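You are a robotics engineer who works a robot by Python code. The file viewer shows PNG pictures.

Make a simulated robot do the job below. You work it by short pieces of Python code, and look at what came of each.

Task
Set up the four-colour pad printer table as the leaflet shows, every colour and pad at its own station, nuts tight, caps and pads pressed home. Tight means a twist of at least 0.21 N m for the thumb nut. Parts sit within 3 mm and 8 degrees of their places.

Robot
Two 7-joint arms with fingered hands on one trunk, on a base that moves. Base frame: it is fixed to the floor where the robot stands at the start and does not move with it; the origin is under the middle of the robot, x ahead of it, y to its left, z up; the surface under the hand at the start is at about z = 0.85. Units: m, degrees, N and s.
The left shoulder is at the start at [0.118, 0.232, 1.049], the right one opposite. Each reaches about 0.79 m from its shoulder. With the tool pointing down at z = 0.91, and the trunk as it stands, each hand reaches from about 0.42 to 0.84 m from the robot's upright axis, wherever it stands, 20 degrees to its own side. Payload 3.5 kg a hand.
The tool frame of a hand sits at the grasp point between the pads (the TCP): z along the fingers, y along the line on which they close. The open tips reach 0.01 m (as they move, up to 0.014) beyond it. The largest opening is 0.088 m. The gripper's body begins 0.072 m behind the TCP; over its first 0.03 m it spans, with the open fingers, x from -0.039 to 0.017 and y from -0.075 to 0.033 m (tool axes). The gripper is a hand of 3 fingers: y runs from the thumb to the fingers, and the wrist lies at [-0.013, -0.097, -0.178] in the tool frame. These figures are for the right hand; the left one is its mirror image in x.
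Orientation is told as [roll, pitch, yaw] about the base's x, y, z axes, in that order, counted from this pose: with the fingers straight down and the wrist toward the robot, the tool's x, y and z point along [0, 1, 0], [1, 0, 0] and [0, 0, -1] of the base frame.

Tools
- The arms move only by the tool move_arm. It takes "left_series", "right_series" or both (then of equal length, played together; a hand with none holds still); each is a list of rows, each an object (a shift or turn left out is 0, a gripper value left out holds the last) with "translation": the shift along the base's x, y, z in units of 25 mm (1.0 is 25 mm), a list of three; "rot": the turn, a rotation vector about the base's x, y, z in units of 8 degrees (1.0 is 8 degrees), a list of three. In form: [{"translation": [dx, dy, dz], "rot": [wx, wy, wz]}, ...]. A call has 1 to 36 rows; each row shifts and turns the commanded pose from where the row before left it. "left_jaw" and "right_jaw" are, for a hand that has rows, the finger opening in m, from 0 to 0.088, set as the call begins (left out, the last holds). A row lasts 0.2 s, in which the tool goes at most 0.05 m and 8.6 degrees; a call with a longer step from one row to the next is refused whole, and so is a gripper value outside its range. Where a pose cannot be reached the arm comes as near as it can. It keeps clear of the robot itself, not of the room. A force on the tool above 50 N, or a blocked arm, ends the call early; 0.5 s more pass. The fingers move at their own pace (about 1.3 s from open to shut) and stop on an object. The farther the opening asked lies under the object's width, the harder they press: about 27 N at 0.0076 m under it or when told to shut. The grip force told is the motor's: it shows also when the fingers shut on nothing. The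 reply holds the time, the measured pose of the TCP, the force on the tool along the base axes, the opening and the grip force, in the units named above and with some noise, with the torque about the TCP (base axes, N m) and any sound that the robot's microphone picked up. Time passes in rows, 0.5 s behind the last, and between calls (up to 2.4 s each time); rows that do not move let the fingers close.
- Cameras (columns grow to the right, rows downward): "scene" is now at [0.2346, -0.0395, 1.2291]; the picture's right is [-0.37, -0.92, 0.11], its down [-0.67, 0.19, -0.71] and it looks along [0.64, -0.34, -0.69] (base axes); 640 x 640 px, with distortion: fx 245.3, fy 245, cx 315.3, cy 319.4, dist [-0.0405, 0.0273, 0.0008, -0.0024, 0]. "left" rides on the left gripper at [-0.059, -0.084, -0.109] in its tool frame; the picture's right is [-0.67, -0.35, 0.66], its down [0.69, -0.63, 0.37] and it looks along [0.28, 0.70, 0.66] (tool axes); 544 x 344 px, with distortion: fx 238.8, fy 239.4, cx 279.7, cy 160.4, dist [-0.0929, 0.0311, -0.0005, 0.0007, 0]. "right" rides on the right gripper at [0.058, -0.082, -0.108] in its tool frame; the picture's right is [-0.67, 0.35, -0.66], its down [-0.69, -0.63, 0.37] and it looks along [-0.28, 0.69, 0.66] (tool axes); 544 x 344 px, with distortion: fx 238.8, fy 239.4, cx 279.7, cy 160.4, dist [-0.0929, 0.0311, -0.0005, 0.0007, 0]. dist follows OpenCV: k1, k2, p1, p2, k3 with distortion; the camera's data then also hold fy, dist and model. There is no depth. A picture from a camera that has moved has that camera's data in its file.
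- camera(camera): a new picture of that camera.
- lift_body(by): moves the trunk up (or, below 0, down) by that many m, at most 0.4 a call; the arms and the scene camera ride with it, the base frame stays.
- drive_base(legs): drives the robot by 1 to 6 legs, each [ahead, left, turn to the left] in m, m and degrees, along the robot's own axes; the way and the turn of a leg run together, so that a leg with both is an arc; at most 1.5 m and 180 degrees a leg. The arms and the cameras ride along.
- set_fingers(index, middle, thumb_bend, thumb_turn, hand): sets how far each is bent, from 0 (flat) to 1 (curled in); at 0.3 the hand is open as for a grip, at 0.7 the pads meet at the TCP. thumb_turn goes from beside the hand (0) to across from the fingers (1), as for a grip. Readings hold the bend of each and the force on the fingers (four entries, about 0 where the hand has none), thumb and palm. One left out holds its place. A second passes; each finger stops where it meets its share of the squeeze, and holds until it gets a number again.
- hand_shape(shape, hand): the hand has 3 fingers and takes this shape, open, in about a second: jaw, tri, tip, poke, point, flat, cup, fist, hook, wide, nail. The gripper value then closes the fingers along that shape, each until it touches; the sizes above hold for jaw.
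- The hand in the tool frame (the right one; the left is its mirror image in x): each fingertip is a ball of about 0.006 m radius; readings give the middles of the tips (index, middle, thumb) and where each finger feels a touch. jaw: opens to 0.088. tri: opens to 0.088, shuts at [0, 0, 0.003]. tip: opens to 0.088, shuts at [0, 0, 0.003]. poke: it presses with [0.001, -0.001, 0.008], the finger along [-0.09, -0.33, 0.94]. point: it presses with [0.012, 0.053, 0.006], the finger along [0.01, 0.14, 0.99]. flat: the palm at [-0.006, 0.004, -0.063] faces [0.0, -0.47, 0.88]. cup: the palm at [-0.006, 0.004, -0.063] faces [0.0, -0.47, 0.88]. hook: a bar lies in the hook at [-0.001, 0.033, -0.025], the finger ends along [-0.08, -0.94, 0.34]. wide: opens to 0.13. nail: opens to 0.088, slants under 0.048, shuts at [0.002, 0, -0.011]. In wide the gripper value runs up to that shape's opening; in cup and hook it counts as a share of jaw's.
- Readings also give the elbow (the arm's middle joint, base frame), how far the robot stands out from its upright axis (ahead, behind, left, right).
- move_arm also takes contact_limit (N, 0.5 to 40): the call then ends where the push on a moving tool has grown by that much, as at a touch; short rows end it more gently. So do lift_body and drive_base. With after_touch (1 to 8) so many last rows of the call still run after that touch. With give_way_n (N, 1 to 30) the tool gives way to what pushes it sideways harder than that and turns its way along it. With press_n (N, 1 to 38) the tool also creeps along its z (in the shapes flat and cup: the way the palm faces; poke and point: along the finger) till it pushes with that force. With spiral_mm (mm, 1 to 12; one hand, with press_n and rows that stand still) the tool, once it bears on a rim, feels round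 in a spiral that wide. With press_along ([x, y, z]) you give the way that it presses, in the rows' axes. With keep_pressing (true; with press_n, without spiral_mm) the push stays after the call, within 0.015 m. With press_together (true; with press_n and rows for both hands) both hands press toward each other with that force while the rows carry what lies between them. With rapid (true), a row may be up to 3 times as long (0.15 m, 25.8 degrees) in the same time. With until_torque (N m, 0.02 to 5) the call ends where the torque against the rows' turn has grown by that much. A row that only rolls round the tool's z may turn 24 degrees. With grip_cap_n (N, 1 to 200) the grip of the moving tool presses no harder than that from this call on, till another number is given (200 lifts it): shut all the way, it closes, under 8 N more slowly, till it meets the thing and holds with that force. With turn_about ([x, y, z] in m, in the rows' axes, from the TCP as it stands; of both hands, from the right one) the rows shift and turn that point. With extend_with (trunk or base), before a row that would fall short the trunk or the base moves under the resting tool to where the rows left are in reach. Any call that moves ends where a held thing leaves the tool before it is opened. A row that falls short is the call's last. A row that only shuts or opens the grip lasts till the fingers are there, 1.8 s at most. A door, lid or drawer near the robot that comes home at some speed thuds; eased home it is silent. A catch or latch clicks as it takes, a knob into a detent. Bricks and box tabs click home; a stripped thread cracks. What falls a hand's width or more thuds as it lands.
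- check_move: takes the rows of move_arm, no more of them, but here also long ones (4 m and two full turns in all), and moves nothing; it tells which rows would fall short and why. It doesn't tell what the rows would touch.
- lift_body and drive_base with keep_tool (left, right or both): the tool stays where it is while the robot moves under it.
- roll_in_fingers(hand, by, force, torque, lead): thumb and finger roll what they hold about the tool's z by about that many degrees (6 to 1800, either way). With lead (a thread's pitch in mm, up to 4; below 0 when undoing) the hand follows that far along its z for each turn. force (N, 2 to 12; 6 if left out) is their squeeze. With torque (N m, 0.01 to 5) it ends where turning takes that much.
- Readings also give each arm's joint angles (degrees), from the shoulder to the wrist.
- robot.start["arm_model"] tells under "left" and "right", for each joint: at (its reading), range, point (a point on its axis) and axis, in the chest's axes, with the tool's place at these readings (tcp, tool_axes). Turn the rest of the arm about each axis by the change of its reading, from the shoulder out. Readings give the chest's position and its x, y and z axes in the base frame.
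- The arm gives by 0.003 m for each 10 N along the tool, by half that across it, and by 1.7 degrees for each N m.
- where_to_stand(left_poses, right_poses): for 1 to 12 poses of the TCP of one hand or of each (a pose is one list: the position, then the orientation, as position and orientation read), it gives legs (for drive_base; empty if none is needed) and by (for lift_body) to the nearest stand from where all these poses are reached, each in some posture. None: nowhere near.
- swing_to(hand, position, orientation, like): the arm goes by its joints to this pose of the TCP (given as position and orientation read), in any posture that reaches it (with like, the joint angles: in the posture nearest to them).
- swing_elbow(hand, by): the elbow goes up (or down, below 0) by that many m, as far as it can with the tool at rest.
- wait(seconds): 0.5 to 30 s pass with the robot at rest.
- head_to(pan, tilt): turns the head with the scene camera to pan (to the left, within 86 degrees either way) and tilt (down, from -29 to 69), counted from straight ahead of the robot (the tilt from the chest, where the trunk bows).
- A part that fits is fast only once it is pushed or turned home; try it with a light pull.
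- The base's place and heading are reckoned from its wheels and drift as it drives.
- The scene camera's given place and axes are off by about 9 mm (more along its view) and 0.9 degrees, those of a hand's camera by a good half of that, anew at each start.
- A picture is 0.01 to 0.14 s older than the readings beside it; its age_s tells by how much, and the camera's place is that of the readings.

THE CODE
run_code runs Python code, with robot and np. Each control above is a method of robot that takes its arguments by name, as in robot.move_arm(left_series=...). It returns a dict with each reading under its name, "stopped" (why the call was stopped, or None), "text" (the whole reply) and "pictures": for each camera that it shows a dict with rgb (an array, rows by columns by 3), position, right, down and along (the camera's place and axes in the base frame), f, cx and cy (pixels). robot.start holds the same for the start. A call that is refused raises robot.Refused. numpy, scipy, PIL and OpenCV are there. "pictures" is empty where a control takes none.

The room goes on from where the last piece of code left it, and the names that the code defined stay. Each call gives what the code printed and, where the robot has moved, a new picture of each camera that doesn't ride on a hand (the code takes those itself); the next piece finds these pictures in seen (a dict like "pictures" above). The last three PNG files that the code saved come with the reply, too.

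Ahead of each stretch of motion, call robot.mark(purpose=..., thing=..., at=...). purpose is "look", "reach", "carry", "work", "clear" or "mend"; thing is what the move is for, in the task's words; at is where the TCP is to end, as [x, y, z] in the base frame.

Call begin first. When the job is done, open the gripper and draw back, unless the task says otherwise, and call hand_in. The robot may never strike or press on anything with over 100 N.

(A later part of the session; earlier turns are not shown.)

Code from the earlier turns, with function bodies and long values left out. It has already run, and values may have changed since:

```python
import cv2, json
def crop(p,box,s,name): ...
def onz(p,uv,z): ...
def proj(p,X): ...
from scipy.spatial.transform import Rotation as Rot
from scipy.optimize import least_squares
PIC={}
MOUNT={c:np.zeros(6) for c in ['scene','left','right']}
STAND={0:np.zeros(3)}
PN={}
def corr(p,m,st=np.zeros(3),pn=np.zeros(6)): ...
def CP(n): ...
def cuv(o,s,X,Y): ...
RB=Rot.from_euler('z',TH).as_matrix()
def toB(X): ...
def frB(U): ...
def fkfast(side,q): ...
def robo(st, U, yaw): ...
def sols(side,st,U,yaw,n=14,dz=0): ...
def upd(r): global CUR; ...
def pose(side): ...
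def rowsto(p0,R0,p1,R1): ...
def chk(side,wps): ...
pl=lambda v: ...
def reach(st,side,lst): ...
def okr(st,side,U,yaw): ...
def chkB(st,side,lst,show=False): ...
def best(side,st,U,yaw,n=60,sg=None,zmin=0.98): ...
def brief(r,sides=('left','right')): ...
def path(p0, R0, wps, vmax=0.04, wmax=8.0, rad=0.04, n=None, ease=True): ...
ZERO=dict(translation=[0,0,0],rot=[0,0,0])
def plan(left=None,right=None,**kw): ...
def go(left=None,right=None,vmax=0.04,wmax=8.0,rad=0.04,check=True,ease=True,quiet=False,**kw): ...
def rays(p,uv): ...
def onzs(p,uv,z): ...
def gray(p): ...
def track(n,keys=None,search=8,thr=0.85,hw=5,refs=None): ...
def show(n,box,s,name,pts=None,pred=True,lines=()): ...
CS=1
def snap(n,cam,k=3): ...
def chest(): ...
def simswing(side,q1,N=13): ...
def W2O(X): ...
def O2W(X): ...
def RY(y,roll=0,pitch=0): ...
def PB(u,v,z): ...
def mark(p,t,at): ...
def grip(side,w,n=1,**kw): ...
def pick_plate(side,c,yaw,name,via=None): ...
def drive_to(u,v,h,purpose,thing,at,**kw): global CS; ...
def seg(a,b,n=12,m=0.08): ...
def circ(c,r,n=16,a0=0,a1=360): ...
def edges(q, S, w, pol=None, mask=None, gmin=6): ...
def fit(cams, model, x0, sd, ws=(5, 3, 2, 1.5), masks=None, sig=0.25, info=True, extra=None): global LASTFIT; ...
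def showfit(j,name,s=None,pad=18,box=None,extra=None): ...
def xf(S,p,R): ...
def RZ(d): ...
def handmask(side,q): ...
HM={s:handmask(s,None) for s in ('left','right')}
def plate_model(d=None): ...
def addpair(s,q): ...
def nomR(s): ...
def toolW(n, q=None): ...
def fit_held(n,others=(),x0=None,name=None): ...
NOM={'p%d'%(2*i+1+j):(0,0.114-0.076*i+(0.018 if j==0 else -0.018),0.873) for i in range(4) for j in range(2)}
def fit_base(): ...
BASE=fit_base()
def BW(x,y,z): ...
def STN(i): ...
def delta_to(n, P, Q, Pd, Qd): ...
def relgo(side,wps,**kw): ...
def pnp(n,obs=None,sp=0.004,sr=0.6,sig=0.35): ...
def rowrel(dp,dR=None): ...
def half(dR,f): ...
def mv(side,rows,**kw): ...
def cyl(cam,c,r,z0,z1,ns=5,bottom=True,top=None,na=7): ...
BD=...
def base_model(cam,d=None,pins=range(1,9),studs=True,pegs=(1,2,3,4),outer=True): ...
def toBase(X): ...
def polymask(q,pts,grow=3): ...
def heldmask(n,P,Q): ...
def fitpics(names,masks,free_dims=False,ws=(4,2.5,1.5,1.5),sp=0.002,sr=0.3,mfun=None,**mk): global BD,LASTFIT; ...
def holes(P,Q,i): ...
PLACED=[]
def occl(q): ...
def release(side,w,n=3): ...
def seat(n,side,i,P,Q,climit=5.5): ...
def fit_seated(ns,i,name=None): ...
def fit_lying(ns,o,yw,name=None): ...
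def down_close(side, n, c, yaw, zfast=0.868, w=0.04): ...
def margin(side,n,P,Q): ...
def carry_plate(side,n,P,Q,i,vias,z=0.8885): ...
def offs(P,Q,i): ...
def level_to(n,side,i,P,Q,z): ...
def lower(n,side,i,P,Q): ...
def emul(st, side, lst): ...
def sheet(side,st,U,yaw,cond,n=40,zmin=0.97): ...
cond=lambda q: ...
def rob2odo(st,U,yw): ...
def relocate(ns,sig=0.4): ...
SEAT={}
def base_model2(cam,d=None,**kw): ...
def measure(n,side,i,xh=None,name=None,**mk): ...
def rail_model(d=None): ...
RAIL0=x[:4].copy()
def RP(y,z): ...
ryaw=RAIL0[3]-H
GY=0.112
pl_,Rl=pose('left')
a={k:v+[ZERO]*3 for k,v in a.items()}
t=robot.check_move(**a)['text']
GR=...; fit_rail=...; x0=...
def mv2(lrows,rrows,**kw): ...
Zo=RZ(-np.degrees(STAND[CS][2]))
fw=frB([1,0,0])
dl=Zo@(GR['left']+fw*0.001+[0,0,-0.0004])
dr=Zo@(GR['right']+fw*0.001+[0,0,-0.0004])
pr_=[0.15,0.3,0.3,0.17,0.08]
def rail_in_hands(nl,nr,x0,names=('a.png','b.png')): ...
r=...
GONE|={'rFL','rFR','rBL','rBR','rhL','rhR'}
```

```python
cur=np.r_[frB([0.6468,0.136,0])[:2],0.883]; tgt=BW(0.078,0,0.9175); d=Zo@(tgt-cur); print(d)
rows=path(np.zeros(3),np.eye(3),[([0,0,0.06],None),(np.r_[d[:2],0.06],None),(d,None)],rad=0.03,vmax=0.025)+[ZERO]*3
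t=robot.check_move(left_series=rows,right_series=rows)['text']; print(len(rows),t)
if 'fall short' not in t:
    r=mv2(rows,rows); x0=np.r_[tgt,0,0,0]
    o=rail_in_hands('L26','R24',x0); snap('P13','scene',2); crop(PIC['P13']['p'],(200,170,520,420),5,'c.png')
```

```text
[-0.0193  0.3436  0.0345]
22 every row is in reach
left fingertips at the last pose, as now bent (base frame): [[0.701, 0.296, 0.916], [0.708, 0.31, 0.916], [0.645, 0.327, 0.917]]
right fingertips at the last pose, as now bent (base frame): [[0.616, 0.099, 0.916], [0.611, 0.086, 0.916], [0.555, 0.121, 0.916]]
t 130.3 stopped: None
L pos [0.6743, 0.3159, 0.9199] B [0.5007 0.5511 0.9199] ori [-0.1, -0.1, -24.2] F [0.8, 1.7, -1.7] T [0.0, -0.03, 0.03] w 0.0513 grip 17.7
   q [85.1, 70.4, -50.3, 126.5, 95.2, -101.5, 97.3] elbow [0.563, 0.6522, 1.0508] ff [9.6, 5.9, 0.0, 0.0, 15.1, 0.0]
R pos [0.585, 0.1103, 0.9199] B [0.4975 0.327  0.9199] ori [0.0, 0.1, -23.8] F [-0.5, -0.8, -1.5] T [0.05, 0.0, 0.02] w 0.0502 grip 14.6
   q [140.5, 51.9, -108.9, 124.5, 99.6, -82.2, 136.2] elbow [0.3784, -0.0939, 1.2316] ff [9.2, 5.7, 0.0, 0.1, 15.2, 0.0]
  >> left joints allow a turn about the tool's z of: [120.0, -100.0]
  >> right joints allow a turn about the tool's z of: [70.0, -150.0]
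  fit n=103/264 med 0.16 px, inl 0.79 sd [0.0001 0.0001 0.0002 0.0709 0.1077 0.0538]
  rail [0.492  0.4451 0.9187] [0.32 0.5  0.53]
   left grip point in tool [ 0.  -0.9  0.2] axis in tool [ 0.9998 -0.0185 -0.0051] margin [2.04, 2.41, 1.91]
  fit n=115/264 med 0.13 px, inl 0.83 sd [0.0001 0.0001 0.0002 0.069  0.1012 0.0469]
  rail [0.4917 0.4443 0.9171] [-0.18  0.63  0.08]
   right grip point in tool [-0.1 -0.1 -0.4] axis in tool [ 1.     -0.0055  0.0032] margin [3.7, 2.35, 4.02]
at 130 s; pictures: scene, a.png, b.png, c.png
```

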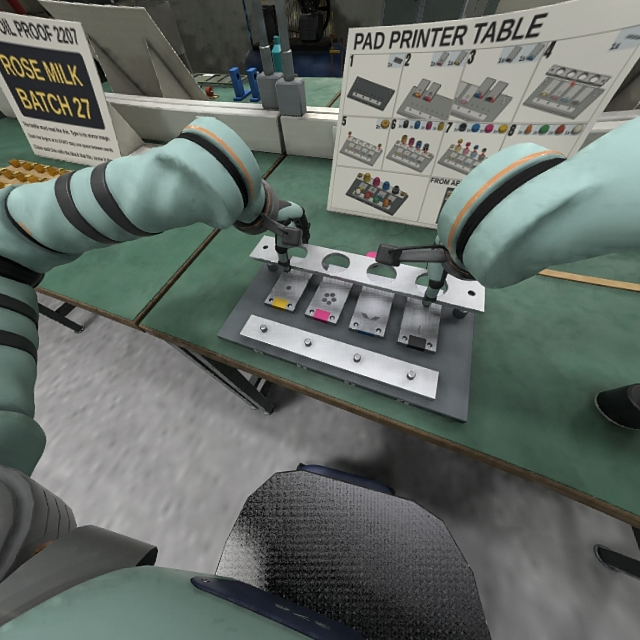

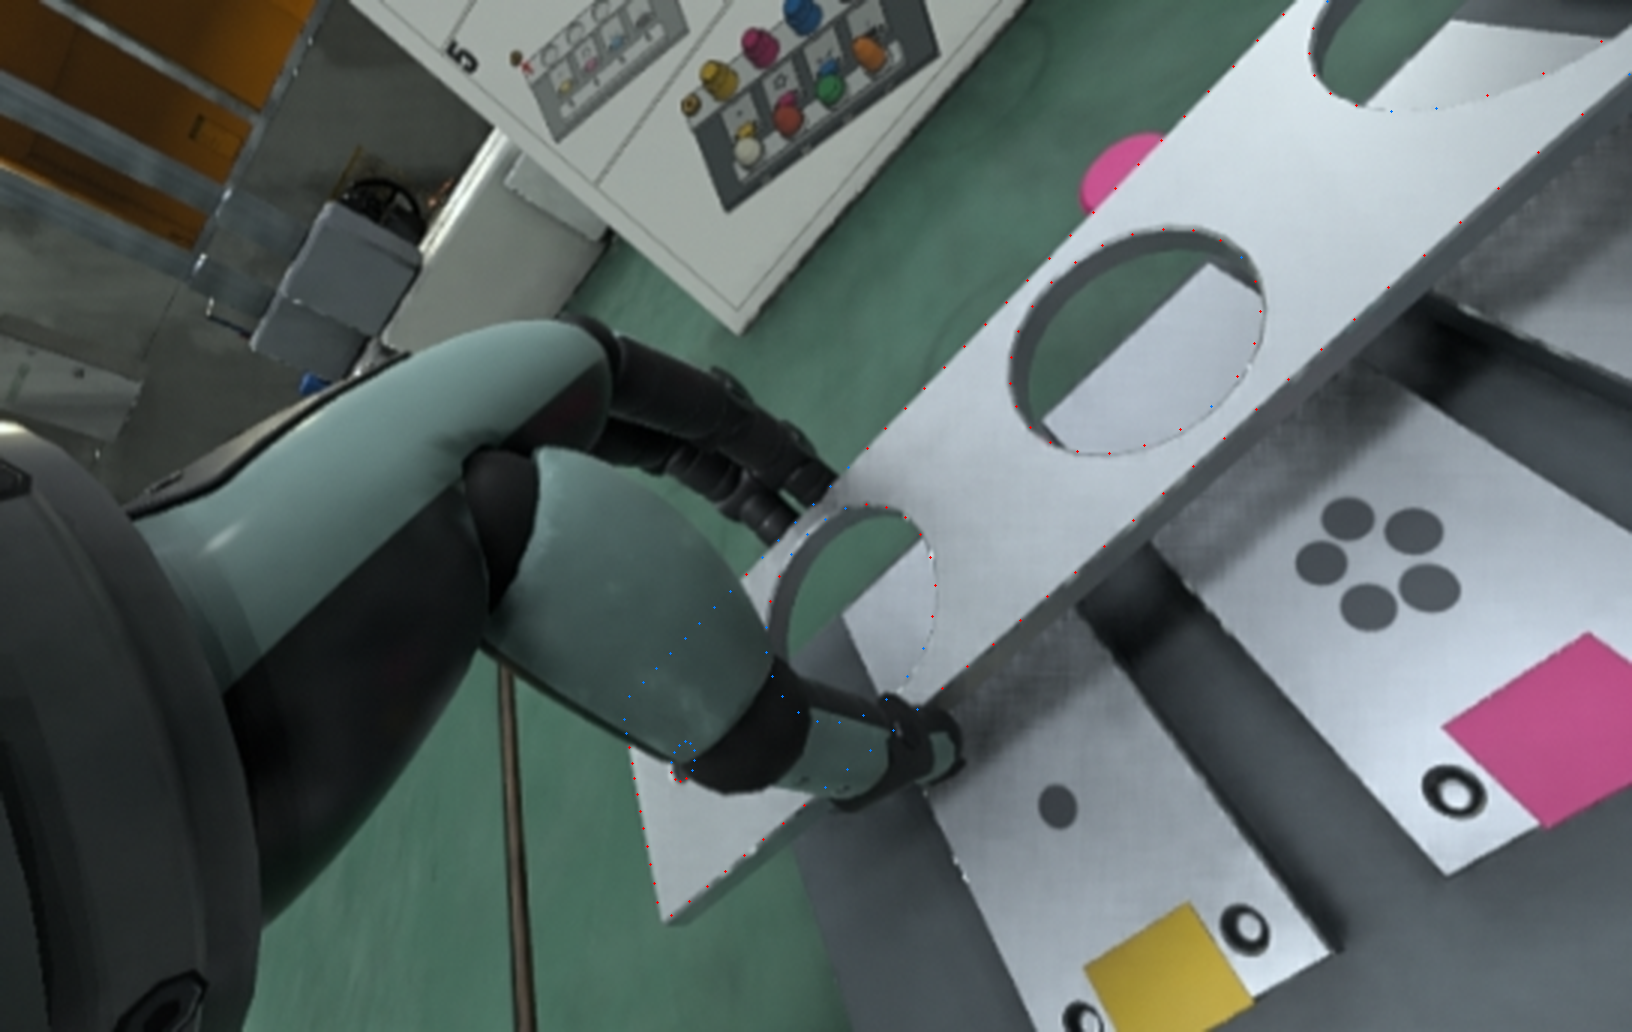

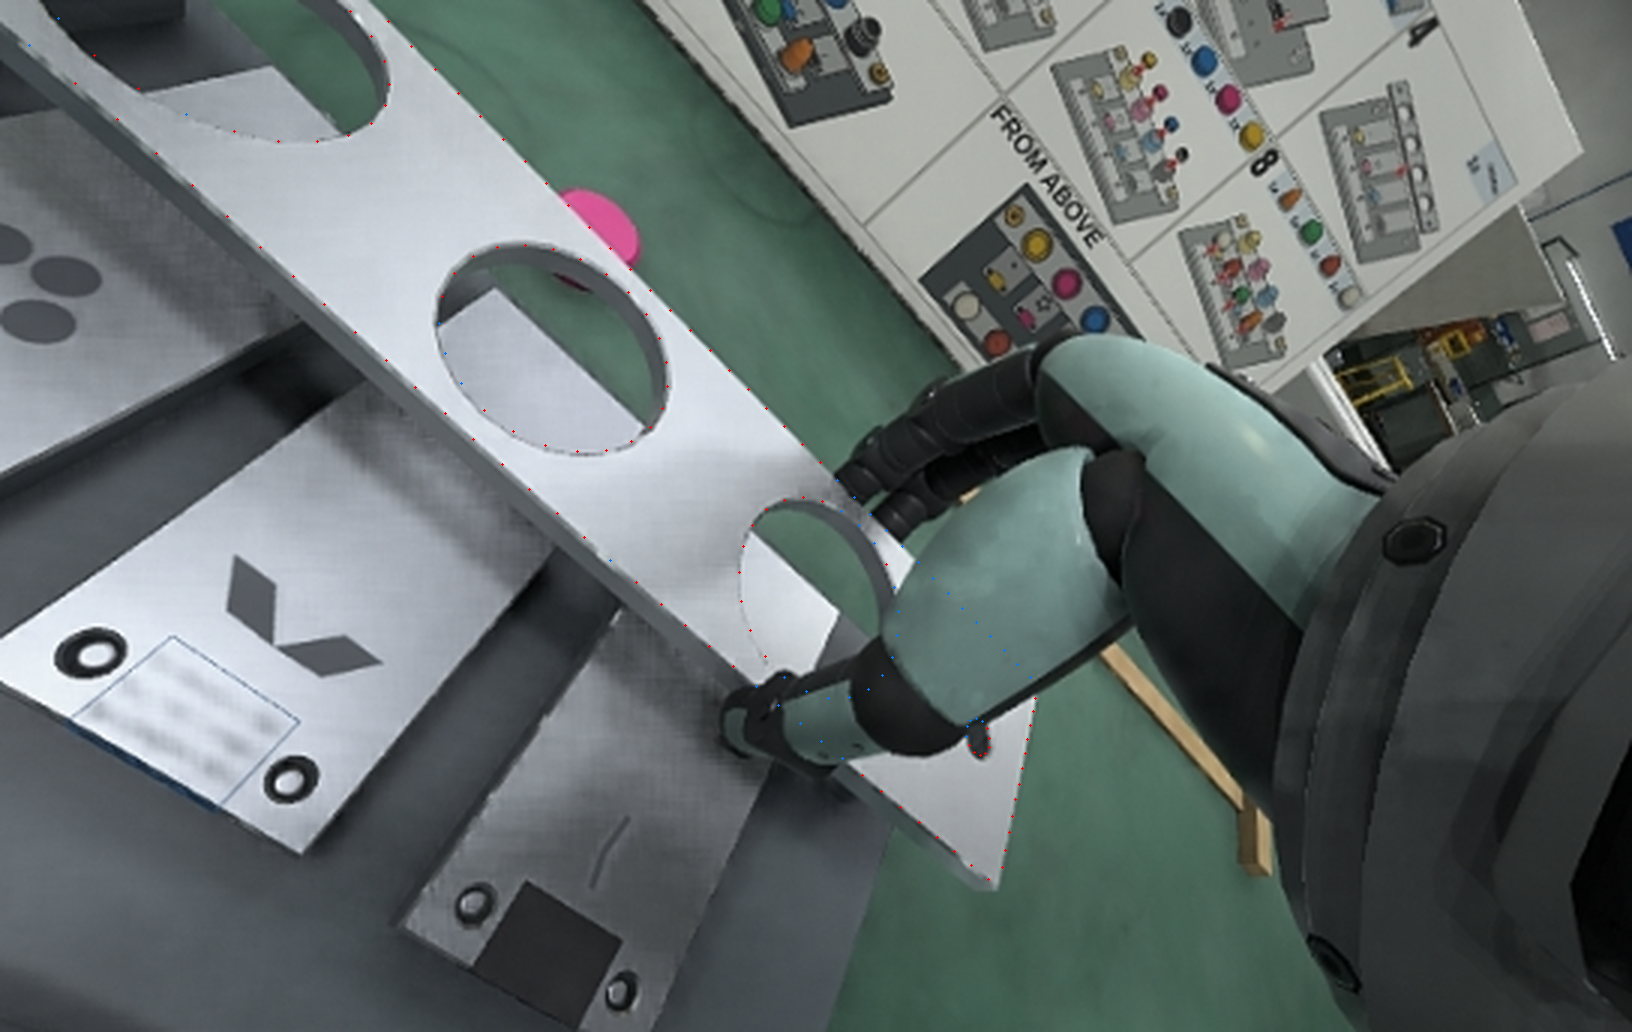

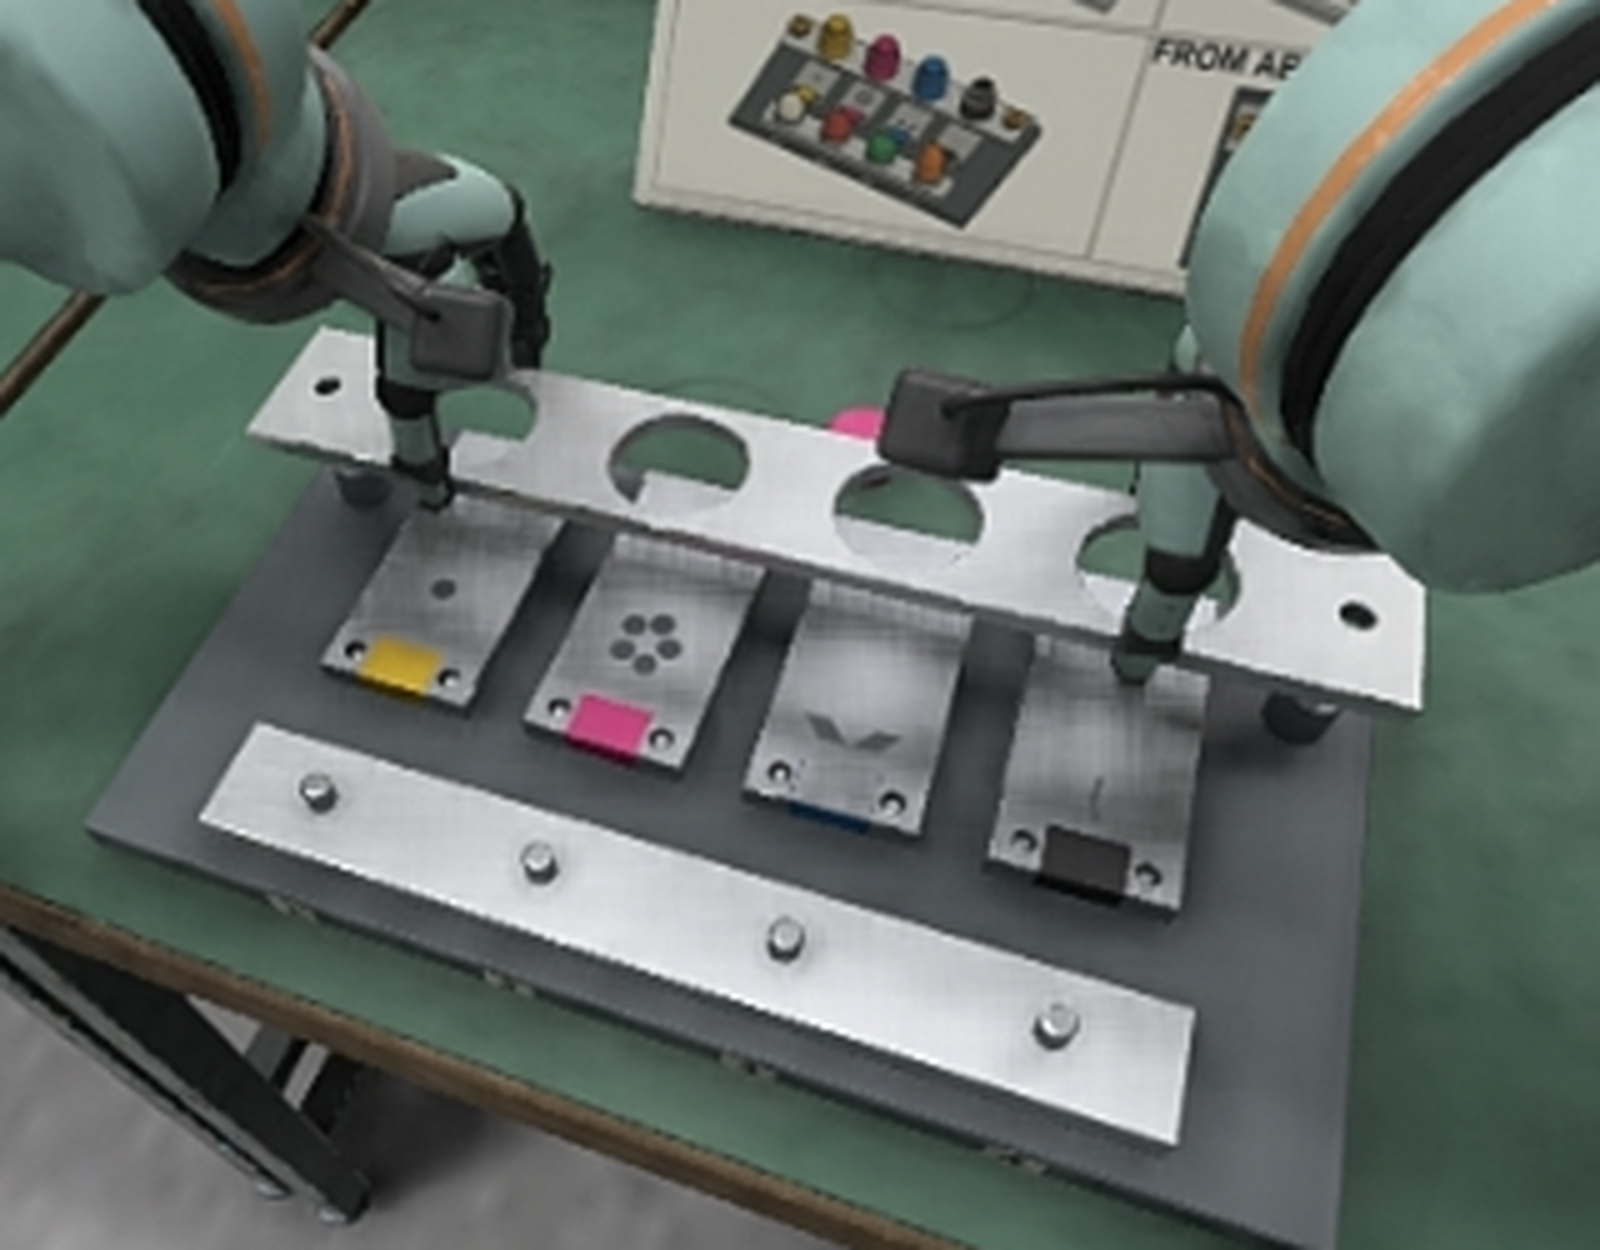

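```python
SEAT[4]=np.array([0.0003,-0.0002,0,0,0,1.2])
RBOX=np.array([(x,y,z) for x in(-0.029,0.029) for y in(-0.188,0.188) for z in(0,-0.006)])
def pintops(r=0.002): return np.vstack([circ((0,NOM['p%d'%i][1],0.874),r,8) for i in range(1,9)])
def joint(ns,xr,ws=(4,2.5,1.5,1.5),names=(None,None,None),scene_mask=None,seat_sd=(0.0005,0.0005,0.6)):
    N=len(ns); Rb=RZ(BASE[3]); pb=np.r_[BASE[:2],0]
    x0=np.concatenate([np.zeros(6*N),xr]+[[SEAT[i][0],SEAT[i][1],SEAT[i][5]] for i in (1,2,3,4)]+[[0.002]])
    sd=np.concatenate([[0.002]*3+[np.radians(0.4)]*3]*N+[[.004]*3+[1.5]*3]+[seat_sd]*4+[[0.0004]])
    x=x0.copy(); x[:6*N]=np.concatenate([PN.get(n,np.zeros(6)) for n in ns])
    cam0=[toBase(CP(n)['position']) for n in ns]; pm=plate_model(); rm=rail_model()
    bm=[xf(base_model(c,pins=[],studs=False),pb,Rb) for c in cam0]
    TR=lambda v:(v[:3],RB@Rot.from_euler('xyz',v[3:],degrees=True).as_matrix())
    def cm(x):
        cams=[corr(PIC[n]['p'],MOUNT[PIC[n]['cam']],STAND[PIC[n]['stand']],x[6*i:6*i+6]) for i,n in enumerate(ns)]
        s=x[6*N+6:6*N+18].reshape(4,3)
        fixed=xf(np.vstack([xf(pm,np.array([s[i,0],STN(i+1)+s[i,1],0.875]),RZ(s[i,2])) for i in range(4)]+[pintops(x[-1])]),pb,Rb)
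        rl=xf(rm,*TR(x[6*N:6*N+6]))
        return cams,[np.vstack([rl,fixed,b]) for b in bm]
    nr_=len(rm); npin=64
    for w in ws:
        T=[]; P,Q=TR(x[6*N:6*N+6])
        for n,q,S in zip(ns,*cm(x)):
            hm=HM.get(PIC[n]['cam']); 
            if hm is None: hm=np.zeros(q['rgb'].shape[:2],bool) if scene_mask is None else scene_mask
            rmask=np.zeros_like(hm)
            for y0 in np.arange(-0.188,0.187,0.047): rmask|=polymask(q,np.array([(a,b,c) for a in(-0.029,0.029) for b in(y0,y0+0.047) for c in(0,-0.006)])@Q.T+P,2)
            a=edges(q,S[:nr_],w,mask=hm); b=edges(q,S[nr_:],w,mask=hm|rmask,gmin=7)
            uv,nr,off,ok=[np.concatenate([u,v]) for u,v in zip(a,b)]
            if PIC[n]['cam']=='scene': ok[nr_+4*len(pm):nr_+4*len(pm)+npin]=False
            T.append((uv+nr*off[:,None],nr,ok))
        res=lambda y:np.concatenate([(((proj(q,S[:,:3])-t)*nr).sum(1))[ok]/0.3 for q,S,(t,nr,ok) in zip(*cm(x0+y*sd),T)]+[y])
        s=least_squares(res,(x-x0)/sd,loss='cauchy',f_scale=max(1.5,w),max_nfev=10); x=x0+s.x*sd
    i0=0
    for i,n in enumerate(ns):
        PN[n]=x[6*i:6*i+6]; k=T[i][2].sum(); e=np.abs(s.fun[i0:i0+k])*0.3; i0+=k
        print(n,'corr',(PN[n][:3]*1000).round(2),np.degrees(PN[n][3:]).round(2),'n',k,'med %.2f'%np.median(e))
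    st=x[6*N+6:6*N+18].reshape(4,3)
    for i in range(4): SEAT[i+1]=np.array([st[i,0],st[i,1],0,0,0,st[i,2]])
    print('plates',(st*[1000,1000,1]).round(2).tolist(),'pin r',round(x[-1]*1000,2))
    global LASTFIT; c,S=cm(x); LASTFIT=dict(T=T,S=S,cams=c)
    for j,nm in enumerate(names):
        if nm: showfit(j,nm,**(dict(s=3,box=(0,0,544,344)) if PIC[ns[j]]['cam']!='scene' else dict(s=5,box=(200,200,520,430))))
    xr=x[6*N:6*N+6]; P,Q=TR(xr); print('rail',toB(P),xr[3:].round(2))
    off=np.array([toBase(P+Q@[0,sg*0.17,-0.006])-[BD[10],sg*0.17,BD[14]] for sg in (1,-1)]); print('hole mouths off stud tops (L,R) mm',(off*1000).round(2).tolist())
    return xr,P,Q,off
xr=np.r_[(o['left'][0]+o['right'][0])/2]
xr,P,Q,off=joint(['L26','R24','P13'],xr,ws=(7,5,3,2,1.5,1.5),names=('a.png','b.png','c.png'))
```

```text
L26 corr [ 2.16  0.38 -1.73] [ 0.06  0.71 -0.36] n 299 med 0.14
R24 corr [ 1.76  0.83 -0.64] [ 0.08  0.33 -0.08] n 379 med 0.16
P13 corr [ 4.16 -0.41  0.83] [ 0.13  0.71 -0.27] n 899 med 0.16
plates [[-0.7, 0.04, -0.93], [-0.95, -0.44, -1.27], [-0.88, -0.16, 1.2], [-0.8, -0.51, 0.99]] pin r 2.94
rail [0.492  0.4454 0.9163] [-0.01  1.26  0.12]
hole mouths off stud tops (L,R) mm [[-0.5, 2.04, 3.93], [0.09, 2.04, 3.96]]
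at 130 s; pictures: a.png, b.png, c.png
```

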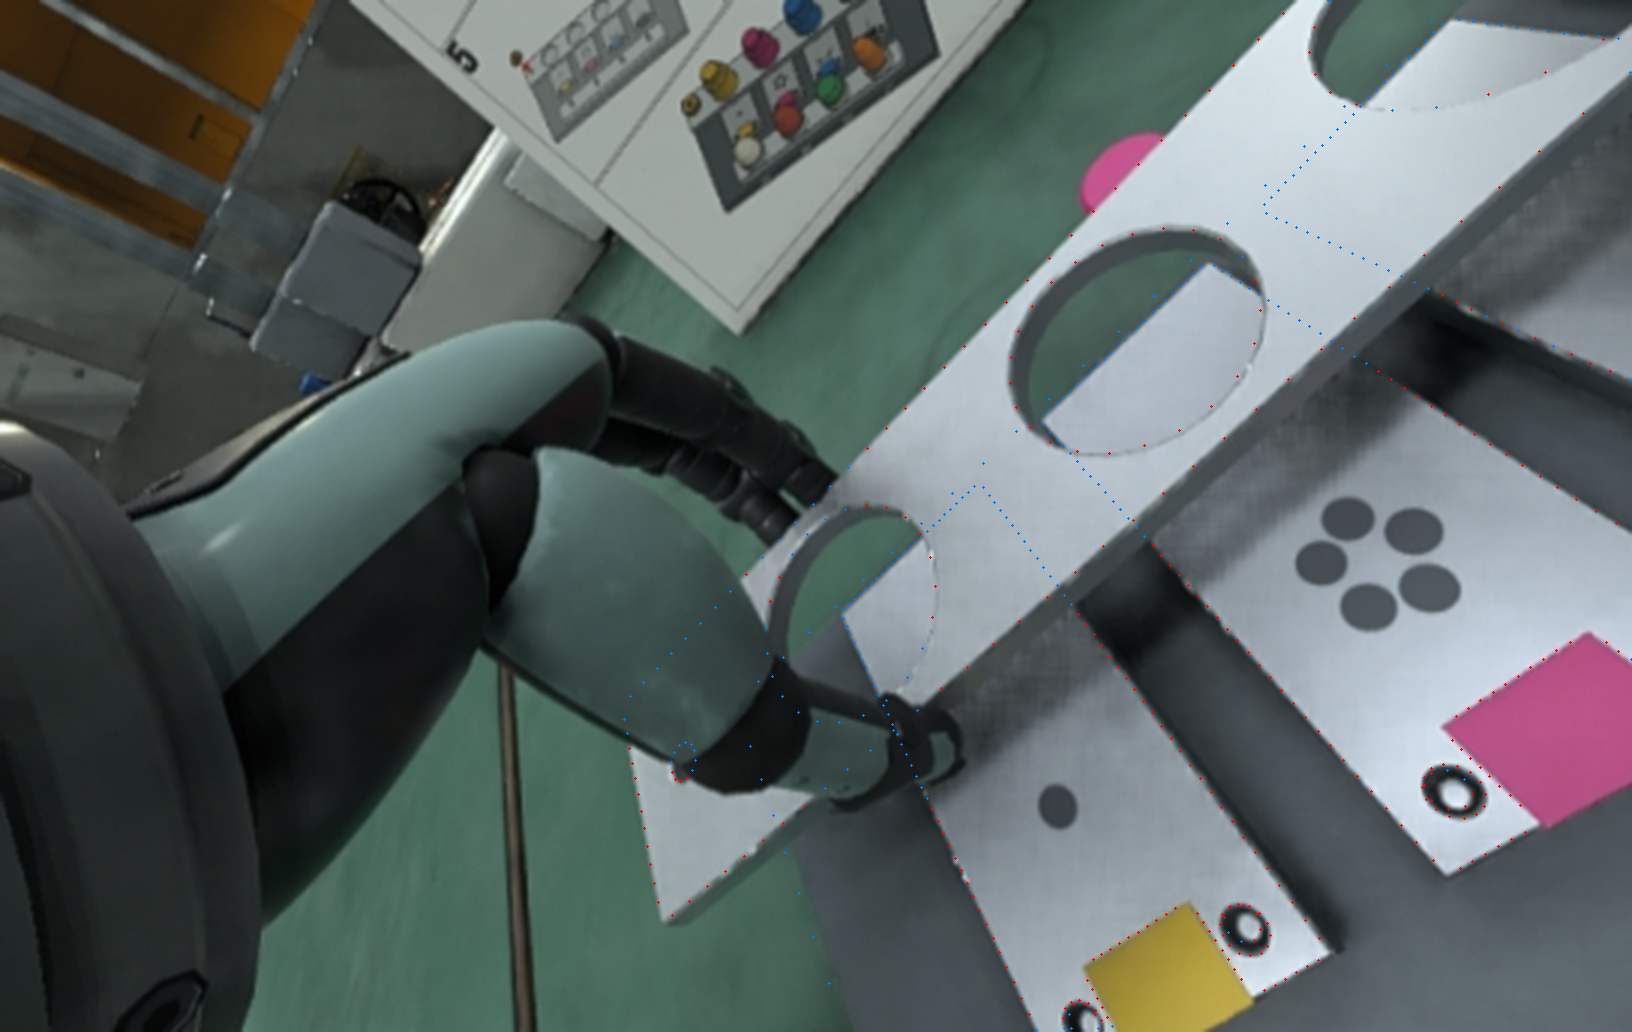

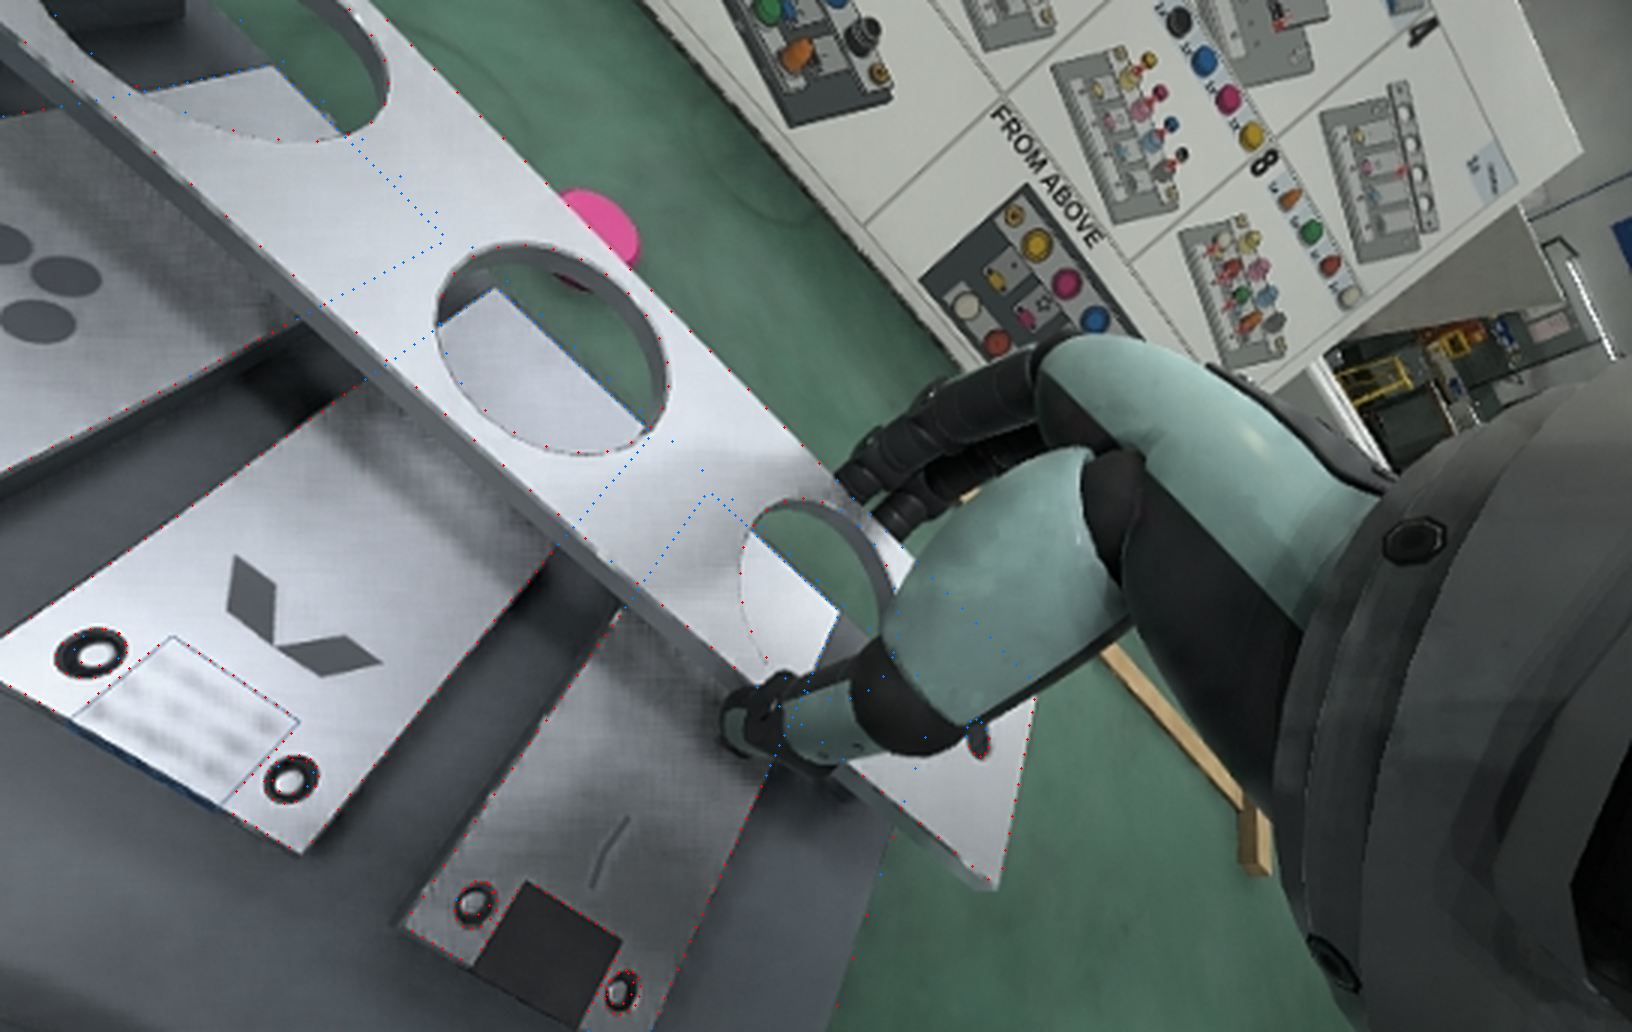

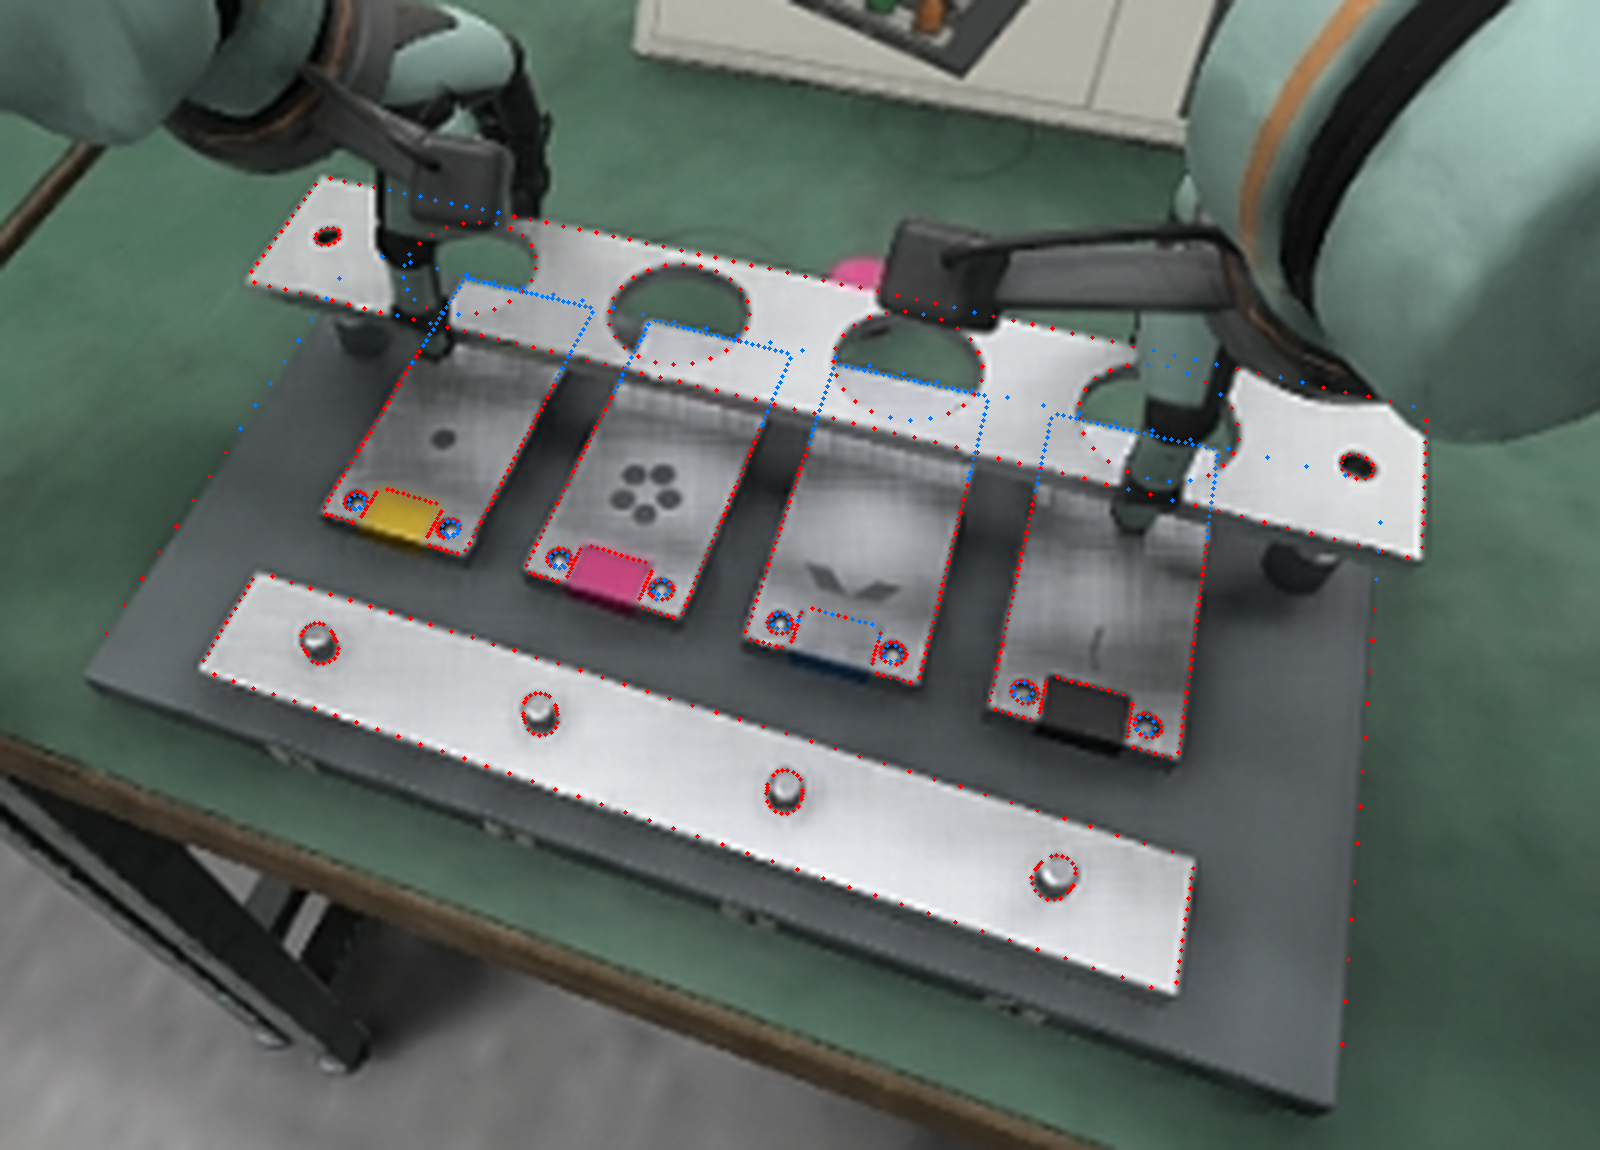

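```python
def pinblobs(n):
    q=CP(n); out={}
    for i in range(1,9):
        st=SEAT[(i+1)//2]; sg=1 if i%2 else -1
        c=BW(st[0]-sg*0.018*np.radians(st[5]),NOM['p%d'%i][1]+st[1],0.875); uv=proj(q,c)[0]
        if not(12<uv[0]<532 and 12<uv[1]<332) or HM[PIC[n]['cam']][int(uv[1]),int(uv[0])]: continue
        g=np.arange(-0.0032,0.00321,0.0001); X,Y=np.meshgrid(g,g); Wp=c+np.c_[X.ravel(),Y.ravel(),0*X.ravel()]@RZ(BASE[3]).T
        u=proj(q,Wp).astype(np.float32).reshape(X.shape+(2,)); I=cv2.remap(gray(q),u[...,0],u[...,1],cv2.INTER_CUBIC); m=np.hypot(X,Y)<0.003
        lo,hi=I[m].min(),I[m].max(); w=np.clip(I-(lo+hi)/2,0,None)*m
        if hi-lo<50 or w.sum()<=0: continue
        b=c+RZ(BASE[3])@[(w*X).sum()/w.sum(),(w*Y).sum()/w.sum(),0]
        o_,d_=np.array(q['position']),None; d_=b-o_; b2=o_+d_*(0.874-o_[2])/d_[2]
        out[i]=toBase(c)[:2]-toBase(b2)[:2]; print(n,'pin',i,'hole minus pin mm',(out[i]*1000).round(2))
    return out
pb_=pinblobs('L26'); pb_.update(pinblobs('R24'))
import inspect
def joint(ns,xr,ws=(4,2.5,1.5,1.5),names=(None,None,None),scene_mask=None,seat_sd=(0.0002,0.0002,0.3),rsd=0.25):
    N=len(ns); Rb=RZ(BASE[3]); pb=np.r_[BASE[:2],0]
    x0=np.concatenate([np.zeros(6*N),xr]+[[SEAT0[i][0],SEAT0[i][1],SEAT0[i][2]] for i in (1,2,3,4)])
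    sd=np.concatenate([[0.002]*3+[np.radians(rsd)]*3]*N+[[.004]*3+[1.5]*3]+[seat_sd]*4)
    x=x0.copy(); x[:6*N]=np.concatenate([PN.get(n,np.zeros(6)) for n in ns])
    cam0=[toBase(CP(n)['position']) for n in ns]; pm=plate_model(); rm=rail_model()
    bm=[xf(np.vstack([base_model(c,pins=[],studs=False,outer=False)]+([cyl(c,np.array([BD[10],sg*0.17]),0.0098,0.865,0.875,2) for sg in(1,-1)])),pb,Rb) for c in cam0]
    TR=lambda v:(v[:3],RB@Rot.from_euler('xyz',v[3:],degrees=True).as_matrix())
    def cm(x):
        cams=[corr(PIC[n]['p'],MOUNT[PIC[n]['cam']],STAND[PIC[n]['stand']],x[6*i:6*i+6]) for i,n in enumerate(ns)]
        s=x[6*N+6:6*N+18].reshape(4,3)
        fixed=xf(np.vstack([xf(pm,np.array([s[i,0],STN(i+1)+s[i,1],0.875]),RZ(s[i,2])) for i in range(4)]),pb,Rb)
        rl=xf(rm,*TR(x[6*N:6*N+6]))
        return cams,[np.vstack([rl,fixed,b]) for b in bm]
    nr_=len(rm)
    for w in ws:
        T=[]; P,Q=TR(x[6*N:6*N+6])
        for n,q,S in zip(ns,*cm(x)):
            hm=HM.get(PIC[n]['cam']); 
            if hm is None: hm=np.zeros(q['rgb'].shape[:2],bool) if scene_mask is None else scene_mask
            rmask=np.zeros_like(hm)
            for y0 in np.arange(-0.188,0.187,0.047): rmask|=polymask(q,np.array([(a,b,c) for a in(-0.029,0.029) for b in(y0,y0+0.047) for c in(0,-0.006)])@Q.T+P,2)
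            for y0 in (0.114,0.038,-0.038,-0.114): rmask&=~(polymask(q,circ((0,y0,0),0.020,24)[:,:3]@Q.T+P,0)&polymask(q,circ((0,y0,-0.006),0.020,24)[:,:3]@Q.T+P,0))
            a=edges(q,S[:nr_],w,mask=hm); b=edges(q,S[nr_:],w,mask=hm|rmask,gmin=7)
            uv,nr,off,ok=[np.concatenate([u,v]) for u,v in zip(a,b)]
            if PIC[n]['cam']=='scene': ok&=np.arange(len(ok))%2==0
            T.append((uv+nr*off[:,None],nr,ok))
        res=lambda y:np.concatenate([(((proj(q,S[:,:3])-t)*nr).sum(1))[ok]/0.45 for q,S,(t,nr,ok) in zip(*cm(x0+y*sd),T)]+[y])
        s=least_squares(res,(x-x0)/sd,loss='cauchy',f_scale=max(1.0,w*0.7),max_nfev=10); x=x0+s.x*sd
    i0=0
    for i,n in enumerate(ns):
        PN[n]=x[6*i:6*i+6]; k=T[i][2].sum(); e=np.abs(s.fun[i0:i0+k])*0.45; i0+=k
        print(n,'corr',(PN[n][:3]*1000).round(2),np.degrees(PN[n][3:]).round(2),'n',k,'med %.2f'%np.median(e))
    st=x[6*N+6:6*N+18].reshape(4,3); print('plates',(st*[1000,1000,1]).round(2).tolist())
    global LASTFIT; c,S=cm(x); LASTFIT=dict(T=T,S=S,cams=c)
    for j,nm in enumerate(names):
        if nm: showfit(j,nm,**(dict(s=3,box=(0,0,544,344)) if PIC[ns[j]]['cam']!='scene' else dict(s=5,box=(200,200,520,430))))
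    xr=x[6*N:6*N+6]; P,Q=TR(xr); print('rail',toB(P),xr[3:].round(2))
    off=np.array([toBase(P+Q@[0,sg*0.17,-0.006])-[BD[10],sg*0.17,BD[14]] for sg in (1,-1)]); print('hole mouths off stud tops (L,R) mm',(off*1000).round(2).tolist())
    return xr,P,Q,off
SEAT0={}
for i in (1,2,3,4):
    v=[pb_[k]-[-(1 if k%2 else -1)*0.018*np.radians(SEAT[i][5]),0] for k in (2*i-1,2*i) if k in pb_]
    SEAT0[i]=np.r_[np.mean(v,0),SEAT[i][5]]; print(i,SEAT0[i]*[1000,1000,1])
xr,P,Q,off=joint(['L26','R24','P13'],xr,ws=(3,2,1.5,1.5))
_=joint(['L26','R24'],xr,ws=(2,1.5,1.5))
_=joint(['P13'],xr,ws=(2,1.5,1.5))
```

```text
L26 pin 2 hole minus pin mm [0.09 0.63]
L26 pin 3 hole minus pin mm [ 0.63 -0.28]
R24 pin 5 hole minus pin mm [-0.06  0.35]
R24 pin 6 hole minus pin mm [ 0.75 -0.2 ]
R24 pin 7 hole minus pin mm [ 0.08 -1.23]
R24 pin 8 hole minus pin mm [ 0.65 -1.51]
1 [ 0.3801  0.6288 -0.9266]
2 [ 0.2277 -0.2823 -1.2702]
3 [0.344  0.0773 1.2035]
4 [ 0.3653 -1.37    0.9946]
L26 corr [ 1.85  0.51 -2.03] [-0.03  0.24 -0.29] n 340 med 0.12
R24 corr [ 1.8   0.52 -0.77] [0.11 0.05 0.01] n 411 med 0.12
P13 corr [ 1.27 -0.02 -1.37] [ 0.    0.12 -0.19] n 480 med 0.15
plates [[0.08, 0.27, -0.7], [-0.05, -0.19, -1.15], [-0.09, -0.0, 1.31], [0.08, -0.31, 1.08]]
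rail [0.4926 0.4456 0.9167] [0.1  0.87 0.2 ]
hole mouths off stud tops (L,R) mm [[-0.08, 2.31, 4.57], [0.96, 2.31, 3.99]]
L26 corr [ 2.27  0.43 -1.96] [-0.03  0.28 -0.3 ] n 341 med 0.13
R24 corr [ 2.18  0.36 -0.71] [0.13 0.09 0.01] n 412 med 0.11
plates [[0.41, 0.35, -0.73], [0.26, -0.14, -1.18], [0.23, 0.01, 1.31], [0.4, -0.33, 1.11]]
rail [0.493  0.4457 0.9167] [0.09 0.91 0.18]
hole mouths off stud tops (L,R) mm [[0.31, 2.33, 4.52], [1.28, 2.33, 4.0]]
P13 corr [ 0.87  0.02 -1.29] [ 0.    0.07 -0.2 ] n 480 med 0.14
plates [[0.14, 0.45, -0.73], [0.11, -0.23, -1.17], [-0.02, 0.08, 1.15], [0.03, -0.36, 0.88]]
rail [0.4923 0.4454 0.9173] [0.17 0.64 0.24]
hole mouths off stud tops (L,R) mm [[-0.55, 2.13, 5.37], [0.78, 2.13, 4.35]]
at 130 s; pictures: none, as the robot has not moved
```

```python
def rail_corr(off,zgap):
    out=[]
    for y in (GY,-GY):
        f=(y+0.17)/0.34; o_=off[0]*f+off[1]*(1-f)
        out.append(Zo@RZ(BASE[3])@np.array([-o_[0],-off[:,1].mean(),zgap-o_[2]]))
    return out
def rail_measure(k,xr,names=(None,None,None)):
    ns=['L%dr'%k,'R%dr'%k,'P%dr'%k]
    for n,c in zip(ns,['left','right','scene']): snap(n,c,2)
    for n,m in zip(ns,LASTR): PN[n]=PN[m].copy()
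    LASTR[:]=ns
    return joint(ns,xr,ws=(6,4,2.5,1.5,1.5),names=names)
LASTR=['L26','R24','P13']
dl,dr=rail_corr(off,0.0017); print(dl,dr)
r=mv2([rowrel(dl/2)]*2+[ZERO]*3,[rowrel(dr/2)]*2+[ZERO]*3)
xr,P,Q,off=rail_measure(1,xr+np.r_[(dl+dr)/2,0,0,0],(None,None,'c.png'))
```

```text
[-0.001  -0.0021 -0.0028] [-0.0016 -0.0018 -0.0024]
t 132.6 stopped: None
L pos [0.6741, 0.3129, 0.9158] B [0.5017 0.5483 0.9158] ori [0.0, -0.3, -24.2] F [0.3, 1.1, -2.1] T [0.0, -0.01, -0.01] w 0.0506 grip 16.2
   q [85.1, 69.6, -50.8, 126.3, 94.6, -101.7, 97.8] elbow [0.5642, 0.6477, 1.0459] ff [10.8, 6.6, 0.1, 0.0, 17.5, 0.0]
R pos [0.5838, 0.1075, 0.9157] B [0.4974 0.3239 0.9157] ori [0.0, 0.1, -23.8] F [-0.3, -1.8, -1.9] T [0.02, 0.01, -0.07] w 0.0502 grip 14.8
   q [140.3, 52.5, -109.1, 125.2, 98.9, -82.1, 136.6] elbow [0.3793, -0.0955, 1.2302] ff [9.6, 5.5, 0.1, 0.1, 15.0, 0.0]
  >> left joints allow a turn about the tool's z of: [120.0, -100.0]
  >> right joints allow a turn about the tool's z of: [70.0, -150.0]
L1r corr [ 0.95 -0.12 -1.12] [-0.09  0.17 -0.41] n 348 med 0.11
R1r corr [ 1.72  0.06 -1.62] [ 0.15 -0.   -0.1 ] n 404 med 0.12
P1r corr [ 1.07 -0.12 -1.23] [ 0.05  0.12 -0.21] n 479 med 0.14
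plates [[0.14, 0.3, -0.76], [-0.05, -0.19, -1.26], [-0.13, -0.04, 1.24], [-0.07, -0.35, 1.08]]
rail [0.4926 0.4418 0.9137] [-0.05  0.76 -0.36]
hole mouths off stud tops (L,R) mm [[1.59, -1.57, 1.17], [-0.65, -1.56, 1.45]]
at 133 s; pictures: scene, c.png
```

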